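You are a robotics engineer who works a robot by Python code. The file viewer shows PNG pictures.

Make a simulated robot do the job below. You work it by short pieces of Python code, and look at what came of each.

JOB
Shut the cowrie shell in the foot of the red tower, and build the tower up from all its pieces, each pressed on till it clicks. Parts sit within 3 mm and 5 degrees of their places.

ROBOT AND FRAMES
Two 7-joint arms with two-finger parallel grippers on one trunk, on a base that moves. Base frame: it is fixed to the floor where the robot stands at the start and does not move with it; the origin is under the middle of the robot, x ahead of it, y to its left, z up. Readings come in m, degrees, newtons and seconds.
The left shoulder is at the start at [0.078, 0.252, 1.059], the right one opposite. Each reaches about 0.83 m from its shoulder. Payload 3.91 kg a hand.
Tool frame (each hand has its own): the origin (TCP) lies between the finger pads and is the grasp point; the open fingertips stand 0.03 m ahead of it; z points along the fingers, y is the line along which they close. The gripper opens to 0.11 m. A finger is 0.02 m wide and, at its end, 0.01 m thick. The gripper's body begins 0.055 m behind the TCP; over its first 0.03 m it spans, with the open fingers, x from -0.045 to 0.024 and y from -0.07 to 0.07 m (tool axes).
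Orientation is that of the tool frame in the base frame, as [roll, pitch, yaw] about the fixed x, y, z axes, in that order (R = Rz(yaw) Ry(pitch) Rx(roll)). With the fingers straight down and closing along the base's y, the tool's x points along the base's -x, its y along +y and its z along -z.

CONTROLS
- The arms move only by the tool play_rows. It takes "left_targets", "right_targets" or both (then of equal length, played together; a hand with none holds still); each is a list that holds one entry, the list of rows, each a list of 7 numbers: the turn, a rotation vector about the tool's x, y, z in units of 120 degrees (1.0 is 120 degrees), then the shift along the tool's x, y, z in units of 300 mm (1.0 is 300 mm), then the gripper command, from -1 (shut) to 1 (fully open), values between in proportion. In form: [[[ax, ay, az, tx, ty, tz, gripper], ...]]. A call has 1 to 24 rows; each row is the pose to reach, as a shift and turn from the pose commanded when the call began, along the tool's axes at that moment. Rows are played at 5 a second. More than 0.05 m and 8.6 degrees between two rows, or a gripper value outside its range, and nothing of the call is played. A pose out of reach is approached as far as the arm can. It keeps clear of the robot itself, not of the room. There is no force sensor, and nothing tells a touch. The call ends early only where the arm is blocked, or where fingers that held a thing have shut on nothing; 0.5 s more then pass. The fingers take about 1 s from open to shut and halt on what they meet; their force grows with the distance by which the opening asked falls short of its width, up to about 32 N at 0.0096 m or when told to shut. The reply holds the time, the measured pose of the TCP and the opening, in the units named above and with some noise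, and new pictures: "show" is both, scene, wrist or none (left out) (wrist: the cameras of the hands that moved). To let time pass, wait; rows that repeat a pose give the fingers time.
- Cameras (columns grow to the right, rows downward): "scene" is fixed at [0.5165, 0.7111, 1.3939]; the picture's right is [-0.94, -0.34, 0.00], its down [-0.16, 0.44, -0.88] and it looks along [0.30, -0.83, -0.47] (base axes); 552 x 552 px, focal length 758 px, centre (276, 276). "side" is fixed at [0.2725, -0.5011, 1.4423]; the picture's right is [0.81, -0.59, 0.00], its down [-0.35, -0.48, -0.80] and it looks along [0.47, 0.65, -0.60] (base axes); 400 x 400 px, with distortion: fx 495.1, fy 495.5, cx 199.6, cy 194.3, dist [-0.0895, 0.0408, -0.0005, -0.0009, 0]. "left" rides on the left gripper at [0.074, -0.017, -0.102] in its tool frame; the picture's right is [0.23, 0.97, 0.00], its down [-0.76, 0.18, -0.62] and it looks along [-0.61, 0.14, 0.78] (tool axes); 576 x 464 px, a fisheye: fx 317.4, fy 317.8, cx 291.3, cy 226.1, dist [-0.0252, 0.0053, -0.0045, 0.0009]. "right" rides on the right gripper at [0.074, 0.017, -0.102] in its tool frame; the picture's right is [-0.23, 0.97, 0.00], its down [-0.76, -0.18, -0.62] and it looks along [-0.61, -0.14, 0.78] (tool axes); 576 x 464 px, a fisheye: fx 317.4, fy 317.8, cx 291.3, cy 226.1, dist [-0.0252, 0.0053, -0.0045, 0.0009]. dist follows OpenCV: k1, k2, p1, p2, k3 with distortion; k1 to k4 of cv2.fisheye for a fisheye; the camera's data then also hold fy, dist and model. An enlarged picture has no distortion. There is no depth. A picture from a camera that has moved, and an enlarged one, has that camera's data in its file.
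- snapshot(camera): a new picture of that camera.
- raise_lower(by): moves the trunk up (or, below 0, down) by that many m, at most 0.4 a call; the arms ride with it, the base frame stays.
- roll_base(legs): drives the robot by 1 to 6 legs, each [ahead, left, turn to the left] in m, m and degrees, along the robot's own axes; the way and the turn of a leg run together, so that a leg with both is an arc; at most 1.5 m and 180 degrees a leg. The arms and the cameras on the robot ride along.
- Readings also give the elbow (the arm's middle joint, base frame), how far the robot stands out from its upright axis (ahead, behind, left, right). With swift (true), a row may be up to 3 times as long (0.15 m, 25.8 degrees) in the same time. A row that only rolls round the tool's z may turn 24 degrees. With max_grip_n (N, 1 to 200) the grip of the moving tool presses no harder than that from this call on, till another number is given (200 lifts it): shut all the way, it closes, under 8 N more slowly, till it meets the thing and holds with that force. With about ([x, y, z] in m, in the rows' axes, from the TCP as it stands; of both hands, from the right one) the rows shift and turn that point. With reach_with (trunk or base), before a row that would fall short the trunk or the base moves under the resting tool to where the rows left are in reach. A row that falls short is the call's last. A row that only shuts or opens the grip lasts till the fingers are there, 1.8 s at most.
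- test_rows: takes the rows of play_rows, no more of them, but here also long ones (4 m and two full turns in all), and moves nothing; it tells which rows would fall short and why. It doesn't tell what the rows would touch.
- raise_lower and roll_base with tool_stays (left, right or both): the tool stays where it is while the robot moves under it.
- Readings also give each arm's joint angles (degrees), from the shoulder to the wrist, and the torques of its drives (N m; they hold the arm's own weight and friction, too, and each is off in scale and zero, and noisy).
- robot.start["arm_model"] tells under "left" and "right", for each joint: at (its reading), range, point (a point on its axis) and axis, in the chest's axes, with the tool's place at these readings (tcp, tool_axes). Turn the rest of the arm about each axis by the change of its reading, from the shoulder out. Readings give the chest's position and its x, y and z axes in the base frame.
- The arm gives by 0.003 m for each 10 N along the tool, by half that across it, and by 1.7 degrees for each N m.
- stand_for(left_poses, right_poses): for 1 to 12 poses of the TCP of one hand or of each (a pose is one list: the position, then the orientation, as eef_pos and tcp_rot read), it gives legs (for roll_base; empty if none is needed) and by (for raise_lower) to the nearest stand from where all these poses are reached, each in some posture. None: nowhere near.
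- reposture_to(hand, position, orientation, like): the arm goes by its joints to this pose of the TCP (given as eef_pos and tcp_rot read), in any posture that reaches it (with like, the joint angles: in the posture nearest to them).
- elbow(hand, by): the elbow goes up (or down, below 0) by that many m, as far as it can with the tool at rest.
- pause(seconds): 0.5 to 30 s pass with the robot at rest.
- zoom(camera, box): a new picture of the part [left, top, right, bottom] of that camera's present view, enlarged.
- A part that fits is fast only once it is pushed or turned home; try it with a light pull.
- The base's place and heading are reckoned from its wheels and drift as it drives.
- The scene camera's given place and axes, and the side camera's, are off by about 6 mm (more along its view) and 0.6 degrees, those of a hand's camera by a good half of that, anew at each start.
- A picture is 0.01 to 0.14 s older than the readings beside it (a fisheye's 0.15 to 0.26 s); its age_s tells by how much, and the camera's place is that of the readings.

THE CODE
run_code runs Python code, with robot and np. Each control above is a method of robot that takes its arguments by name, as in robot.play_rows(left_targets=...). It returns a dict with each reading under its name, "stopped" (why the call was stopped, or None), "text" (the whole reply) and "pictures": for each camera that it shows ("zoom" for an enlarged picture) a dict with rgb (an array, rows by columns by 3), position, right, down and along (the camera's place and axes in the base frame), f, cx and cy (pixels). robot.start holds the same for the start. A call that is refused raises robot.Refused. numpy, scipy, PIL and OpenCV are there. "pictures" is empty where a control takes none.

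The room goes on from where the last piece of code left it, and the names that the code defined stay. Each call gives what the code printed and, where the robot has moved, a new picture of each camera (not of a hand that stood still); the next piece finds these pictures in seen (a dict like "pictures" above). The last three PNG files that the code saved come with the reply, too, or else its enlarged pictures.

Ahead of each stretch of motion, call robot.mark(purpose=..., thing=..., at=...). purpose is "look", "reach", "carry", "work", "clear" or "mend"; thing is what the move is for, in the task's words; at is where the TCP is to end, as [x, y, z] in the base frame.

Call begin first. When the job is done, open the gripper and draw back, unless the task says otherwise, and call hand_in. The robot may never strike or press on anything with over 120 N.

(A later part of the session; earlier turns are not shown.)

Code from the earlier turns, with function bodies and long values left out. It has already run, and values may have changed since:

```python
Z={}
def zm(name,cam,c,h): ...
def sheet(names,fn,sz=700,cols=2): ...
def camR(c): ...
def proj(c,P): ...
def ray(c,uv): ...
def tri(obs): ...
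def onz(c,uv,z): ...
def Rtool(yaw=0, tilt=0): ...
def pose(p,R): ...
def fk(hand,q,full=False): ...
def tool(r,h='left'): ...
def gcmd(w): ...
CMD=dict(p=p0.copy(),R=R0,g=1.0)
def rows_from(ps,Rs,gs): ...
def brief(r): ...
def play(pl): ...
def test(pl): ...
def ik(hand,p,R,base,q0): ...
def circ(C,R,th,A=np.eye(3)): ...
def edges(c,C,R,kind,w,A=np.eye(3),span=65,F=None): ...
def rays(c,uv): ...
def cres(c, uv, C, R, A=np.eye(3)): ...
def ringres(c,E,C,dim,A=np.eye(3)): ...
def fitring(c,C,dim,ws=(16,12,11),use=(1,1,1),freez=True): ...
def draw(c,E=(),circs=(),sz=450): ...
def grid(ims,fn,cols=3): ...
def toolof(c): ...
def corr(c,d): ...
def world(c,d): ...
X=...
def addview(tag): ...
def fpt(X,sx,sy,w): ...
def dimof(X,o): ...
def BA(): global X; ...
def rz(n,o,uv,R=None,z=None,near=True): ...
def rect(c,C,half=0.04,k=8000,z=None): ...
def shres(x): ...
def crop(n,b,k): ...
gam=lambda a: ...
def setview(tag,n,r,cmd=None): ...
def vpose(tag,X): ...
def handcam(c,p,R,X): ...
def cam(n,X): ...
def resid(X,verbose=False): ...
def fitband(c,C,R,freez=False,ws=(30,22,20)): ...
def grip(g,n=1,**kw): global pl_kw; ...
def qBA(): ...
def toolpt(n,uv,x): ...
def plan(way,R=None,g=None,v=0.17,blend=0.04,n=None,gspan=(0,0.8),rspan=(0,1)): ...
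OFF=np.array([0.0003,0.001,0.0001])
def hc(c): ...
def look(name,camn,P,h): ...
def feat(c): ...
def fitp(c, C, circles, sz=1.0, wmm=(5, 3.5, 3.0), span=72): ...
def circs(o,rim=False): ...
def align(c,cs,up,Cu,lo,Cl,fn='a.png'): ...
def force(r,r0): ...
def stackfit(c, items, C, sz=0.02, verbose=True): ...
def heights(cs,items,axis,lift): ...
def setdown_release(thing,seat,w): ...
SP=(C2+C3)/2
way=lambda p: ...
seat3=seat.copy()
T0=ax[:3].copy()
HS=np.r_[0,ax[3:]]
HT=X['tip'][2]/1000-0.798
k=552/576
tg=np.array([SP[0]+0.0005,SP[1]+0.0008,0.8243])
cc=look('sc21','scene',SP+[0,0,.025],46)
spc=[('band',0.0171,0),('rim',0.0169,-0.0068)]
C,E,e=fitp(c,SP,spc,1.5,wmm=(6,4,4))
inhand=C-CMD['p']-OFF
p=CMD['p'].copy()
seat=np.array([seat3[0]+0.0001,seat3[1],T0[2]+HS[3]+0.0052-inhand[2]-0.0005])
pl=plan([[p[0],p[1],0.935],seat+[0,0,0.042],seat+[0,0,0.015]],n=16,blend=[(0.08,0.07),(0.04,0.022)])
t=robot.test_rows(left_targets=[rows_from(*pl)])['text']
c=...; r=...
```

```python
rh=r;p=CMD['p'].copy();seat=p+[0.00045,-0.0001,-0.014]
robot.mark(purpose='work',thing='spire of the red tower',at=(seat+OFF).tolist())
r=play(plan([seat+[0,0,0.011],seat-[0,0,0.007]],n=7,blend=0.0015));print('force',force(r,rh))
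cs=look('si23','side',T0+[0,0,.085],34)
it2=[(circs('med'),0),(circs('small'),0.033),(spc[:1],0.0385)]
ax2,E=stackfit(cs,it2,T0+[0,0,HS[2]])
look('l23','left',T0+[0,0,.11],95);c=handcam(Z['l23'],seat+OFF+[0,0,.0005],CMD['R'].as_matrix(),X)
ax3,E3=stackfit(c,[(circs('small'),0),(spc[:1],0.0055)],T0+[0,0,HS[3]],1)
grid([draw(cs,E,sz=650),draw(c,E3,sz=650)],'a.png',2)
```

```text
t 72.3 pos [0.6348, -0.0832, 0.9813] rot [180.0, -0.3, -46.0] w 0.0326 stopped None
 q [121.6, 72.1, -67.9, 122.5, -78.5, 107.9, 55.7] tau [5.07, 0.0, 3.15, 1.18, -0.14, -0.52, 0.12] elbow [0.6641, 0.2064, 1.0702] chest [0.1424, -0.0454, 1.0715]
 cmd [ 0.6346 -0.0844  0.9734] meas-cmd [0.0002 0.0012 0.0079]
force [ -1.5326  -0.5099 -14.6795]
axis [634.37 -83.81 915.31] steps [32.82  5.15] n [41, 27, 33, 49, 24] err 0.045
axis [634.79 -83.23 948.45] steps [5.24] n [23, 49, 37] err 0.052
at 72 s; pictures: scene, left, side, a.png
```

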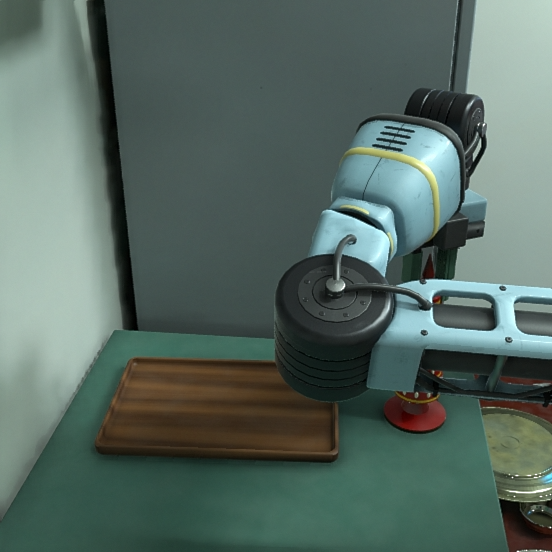

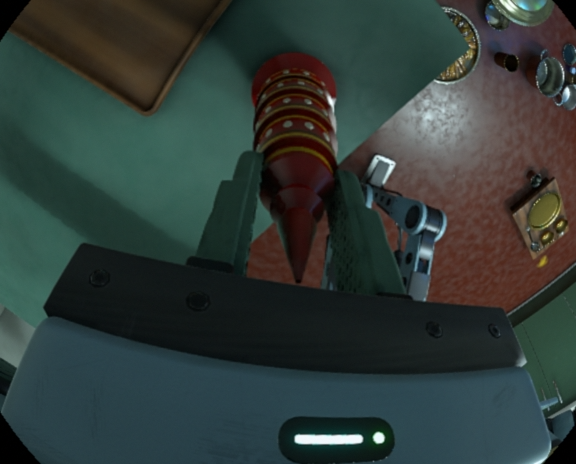

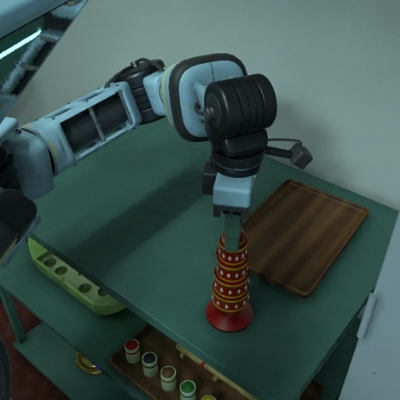

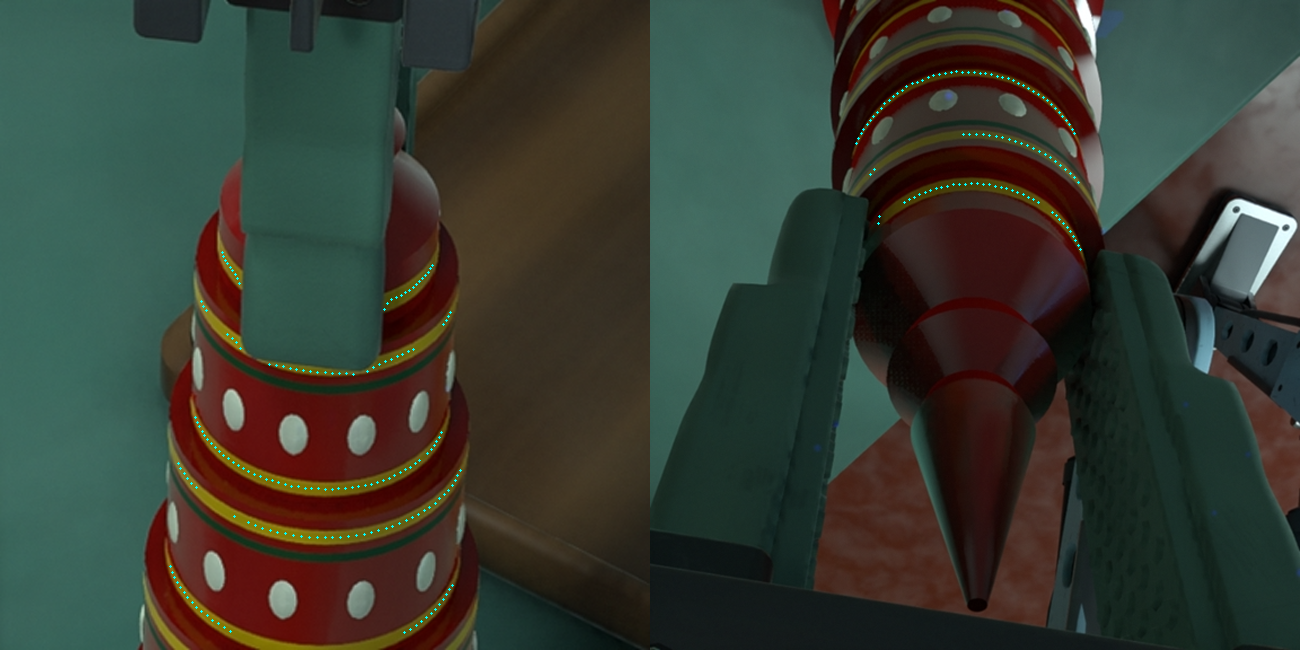

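```python
it=[(circs('foot'),0),(circs('big'),0.03316),(circs('med'),0.0662),(circs('small'),0.0991),(spc[:1],0.1043)]
cs=look('si23b','side',T0+[0,0,.03],48);ax,E=stackfit(cs,it,T0)
r=play(plan([seat+[0,0,0.0045]],n=4));print('force',force(r,rh))
cs=look('si24','side',T0+[0,0,.03],48)
E=heights(cs,[(i[0],h) for i,h in zip(it,np.r_[0,ax[3:]])],ax,0.003);grid([draw(cs,E,sz=650)],'a.png',1)
```

```text
axis [634.55 -83.69 849.03] steps [33.13 32.98 32.84  5.19] n [44, 45, 43, 49, 47, 50, 41, 50, 23] err 0.036
t 73.4 pos [0.6347, -0.0833, 0.9851] rot [-179.9, -0.1, -46.0] w 0.0326 stopped None
 q [122.0, 71.9, -67.4, 122.2, -77.9, 108.7, 55.9] tau [11.9, -0.46, 8.34, -0.32, -0.08, -0.13, 0.05] elbow [0.662, 0.2046, 1.0683] chest [0.1443, -0.0455, 1.0706]
 cmd [ 0.6346 -0.0844  0.9849] meas-cmd [0.0001 0.0011 0.0002]
force [-0.9283 -1.3423  4.7901]
rise mm [(np.float64(3.57), [44, 45], np.float64(0.091)), (np.float64(3.5), [43, 50], np.float64(0.09)), (np.float64(3.42), [47, 49], np.float64(0.067)), (np.float64(3.36), [42, 50], np.float64(0.061)), (np.float64(3.3), [23], np.float64(0.058))]
at 73 s; pictures: scene, left, side, a.png
```

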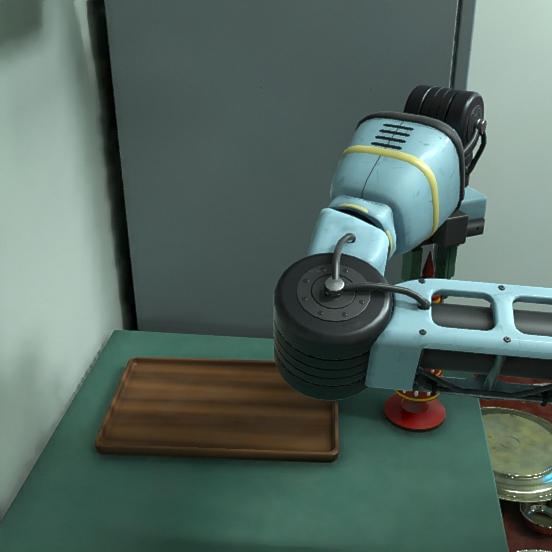

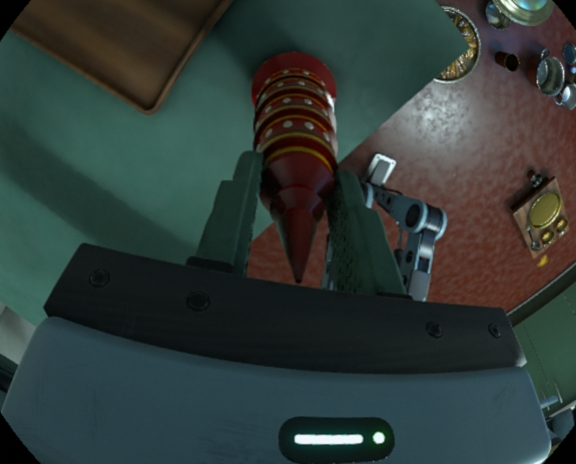

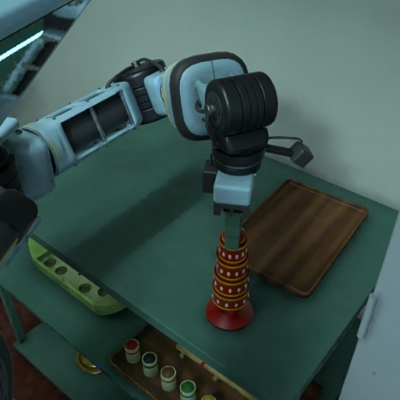

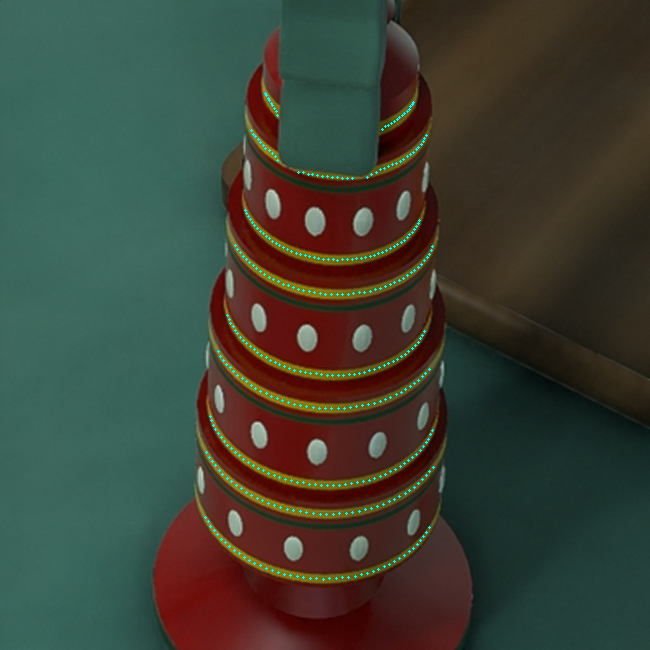

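```python
wayf=lambda p:[[p[0],p[1],1.078],[0.70,0.07,1.06]]
t=robot.test_rows(left_targets=[rows_from(*plan(wayf(CMD['p']),n=11,blend=[(0.028,0.04)]))])['text'];print(t)
assert t.startswith('every row')
r=setdown_release('red tower',seat,0.07)
if r['left_grip_width']>0.06:
    robot.mark(purpose='clear',thing='red tower',at=[0.70,0.07,1.06])
    pl=plan(wayf(CMD['p']),g=1.0,gspan=(0,0.25),n=12,blend=[(0.028,0.04)]);print(pl[0])
    r=play(pl)
    cs=look('si25','side',T0+[0,0,.04],66);ax,E=stackfit(cs,it,T0)
    for (ci,_),h in zip(it,np.r_[0,ax[3:]]):
        C,E_,e=fitp(cs,ax[:3]+[0,0,h],ci,0.02,wmm=(3,2.8));print((C*1000).round(2))
    print('tip px',proj(cs,ax[:3]+[0,0,ax[-1]+HT])*2)
    grid([draw(cs,sz=800)],'a.png',1)
```

```text
left hand would fall short: row 6, 7, 8, 9, 10, 11 (row 6: joint 1, 6 at its end (1 is at the shoulder); short by 0.01 m and 0.0 degrees; another posture of the arm reaches the last pose; with reach_with the robot looks for a place from which the rows are in reach)
Traceback (most recent call last):
  File "code47", line 4, in <module>
    assert t.startswith('every row')
           ~~~~~~~~~~~~^^^^^^^^^^^^^
AssertionError
at 73 s; pictures: scene, side
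```

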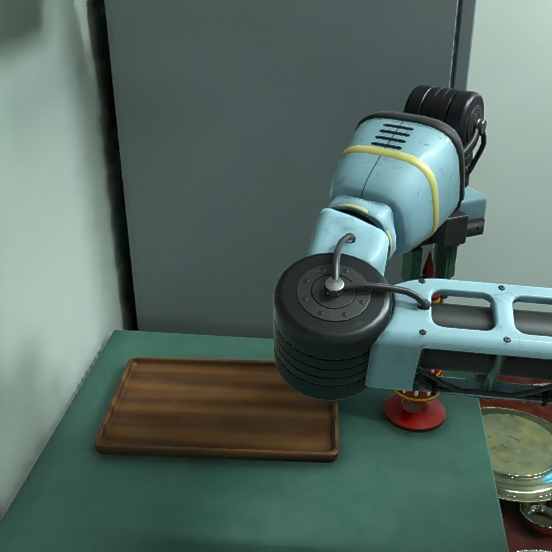

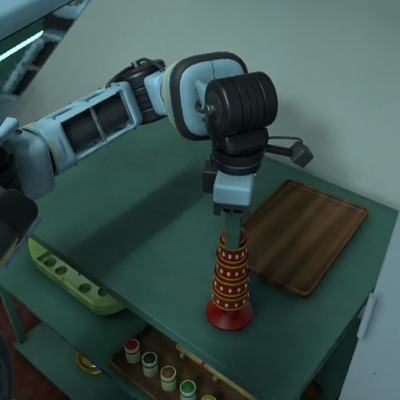

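```python
ok=None
for w,bl in ((lambda p:[[p[0],p[1],1.076],[0.80,0.01,1.05]],[(0.026,0.04)]),
             (lambda p:[[p[0],p[1],1.025],[p[0]-0.002,p[1]+0.085,1.015],[0.73,0.08,1.0]],[(0.02,0.03),(0.025,0.04)])):
    t=robot.test_rows(left_targets=[rows_from(*plan(w(CMD['p']),n=12,blend=bl))])['text'];print(t)
    if t.startswith('every row'): ok=(w,bl);break
assert ok
r=setdown_release('red tower',seat,0.11)
if r['left_grip_width']>0.10:
    pl=plan(ok[0](CMD['p']),n=12,blend=ok[1]);print(pl[0])
    robot.mark(purpose='clear',thing='red tower',at=pl[0][-1].tolist())
    r=play(pl)
    cs=look('si25','side',T0+[0,0,.04],66);ax,E=stackfit(cs,it,T0)
    for (ci,_),h in zip(it,np.r_[0,ax[3:]]):
        C,E_,e=fitp(cs,ax[:3]+[0,0,h],ci,0.02,wmm=(3,2.8));print((C*1000).round(2))
    print('tip px',proj(cs,ax[:3]+[0,0,ax[-1]+HT])*2)
    grid([draw(cs,sz=800)],'a.png',1)
```

```text
every row is in reach
t 74.0 pos [0.6356, -0.0833, 0.9819] rot [-179.9, -0.1, -46.0] w 0.0326 stopped None
 q [121.5, 72.0, -67.6, 122.4, -78.4, 108.2, 55.8] tau [9.91, 0.31, 7.02, -0.01, -0.09, -0.36, -0.01] elbow [0.6649, 0.2042, 1.0694] chest [0.1442, -0.0455, 1.0706]
 cmd [ 0.6346 -0.0844  0.9801] meas-cmd [0.001  0.0011 0.0018]
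t 75.0 pos [0.6353, -0.0839, 0.9821] rot [-179.9, -0.2, -46.0] w 0.1099 stopped None
 q [121.4, 72.1, -67.6, 122.5, -78.5, 108.1, 55.7] tau [10.66, 0.06, 8.27, -0.95, -0.05, -0.12, 0.09] elbow [0.664, 0.2068, 1.0687] chest [0.1442, -0.0455, 1.0706]
 cmd [ 0.6346 -0.0844  0.9801] meas-cmd [0.0007 0.0005 0.002 ]
[[ 0.6346 -0.0844  0.997 ]
 [ 0.6346 -0.0844  1.0219]
 [ 0.6347 -0.0844  1.0524]
 [ 0.655  -0.0727  1.0714]
 [ 0.6848 -0.0558  1.0681]
 [ 0.7135 -0.0394  1.0636]
 [ 0.7397 -0.0244  1.0595]
 [ 0.7621 -0.0116  1.056 ]
 [ 0.7798 -0.0016  1.0532]
 [ 0.7919  0.0054  1.0513]
 [ 0.7984  0.0091  1.0503]
 [ 0.8     0.01    1.05  ]]
t 77.8 pos [0.7999, 0.012, 1.0506] rot [180.0, -0.1, -46.0] w 0.1099 stopped None
 q [151.6, 77.6, -93.2, 89.7, -83.6, 115.1, 16.9] tau [11.25, -8.24, 8.03, 0.21, -0.14, -0.05, 0.07] elbow [0.6485, 0.2448, 1.1045] chest [0.1448, -0.0467, 1.0681]
 cmd [0.8  0.01 1.05] meas-cmd [-0.0001  0.002   0.0006]
axis [635.4  -83.4  849.03] steps [33.21 33.07 32.94  5.24] n [42, 41, 41, 46, 45, 49, 47, 47, 49] err 0.04
[635.36 -83.38 849.03]
[635.39 -83.39 882.24]
[635.41 -83.42 915.31]
[635.42 -83.42 948.25]
[635.42 -83.42 953.49]
tip px [[424.7615  21.9163]]
at 78 s; pictures: scene, left, side, a.png
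```

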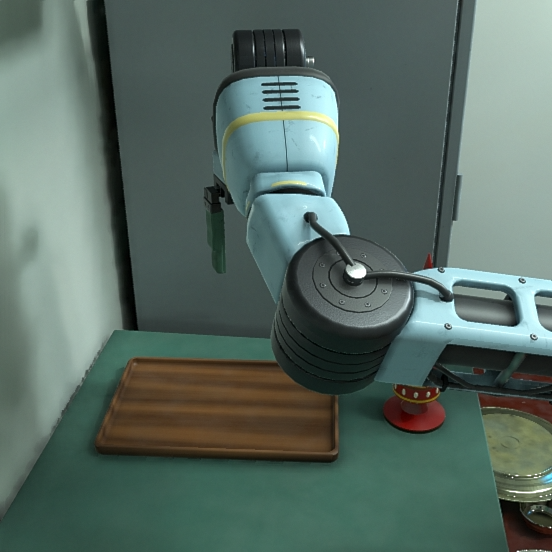

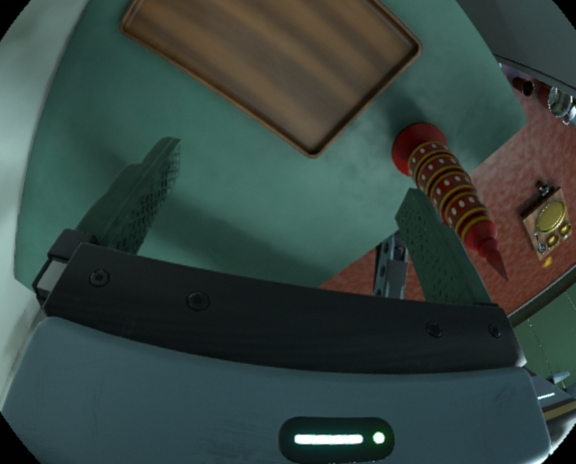

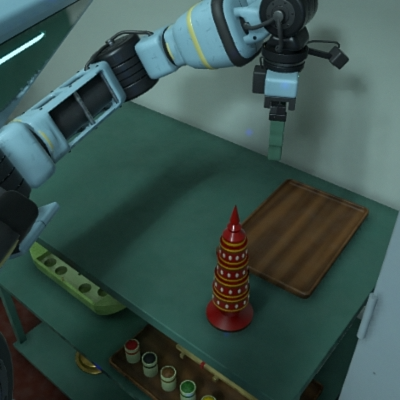

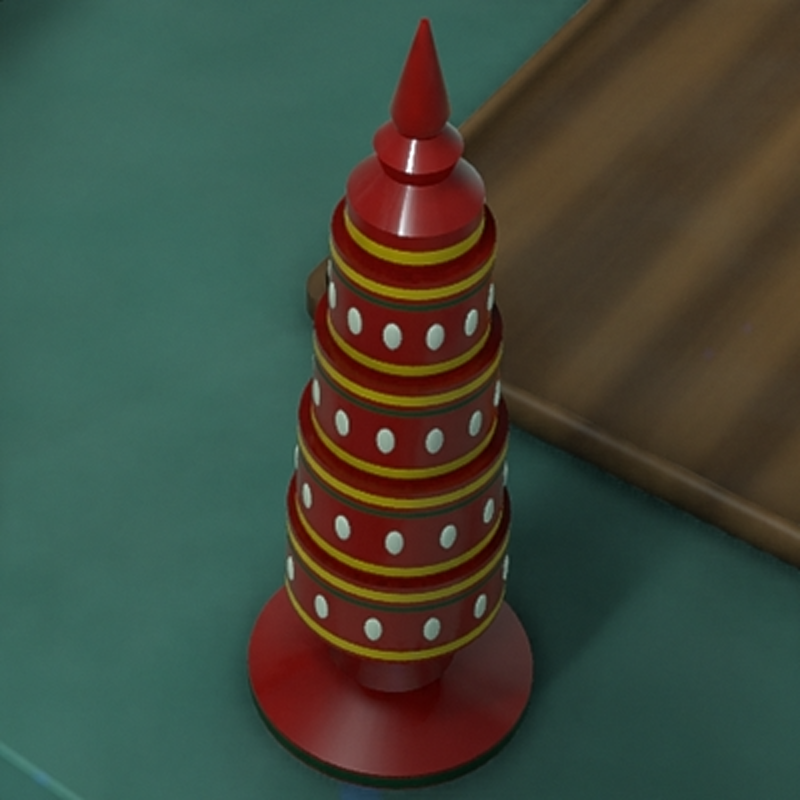

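Request:
hand_in()

```text
Handed in.
```

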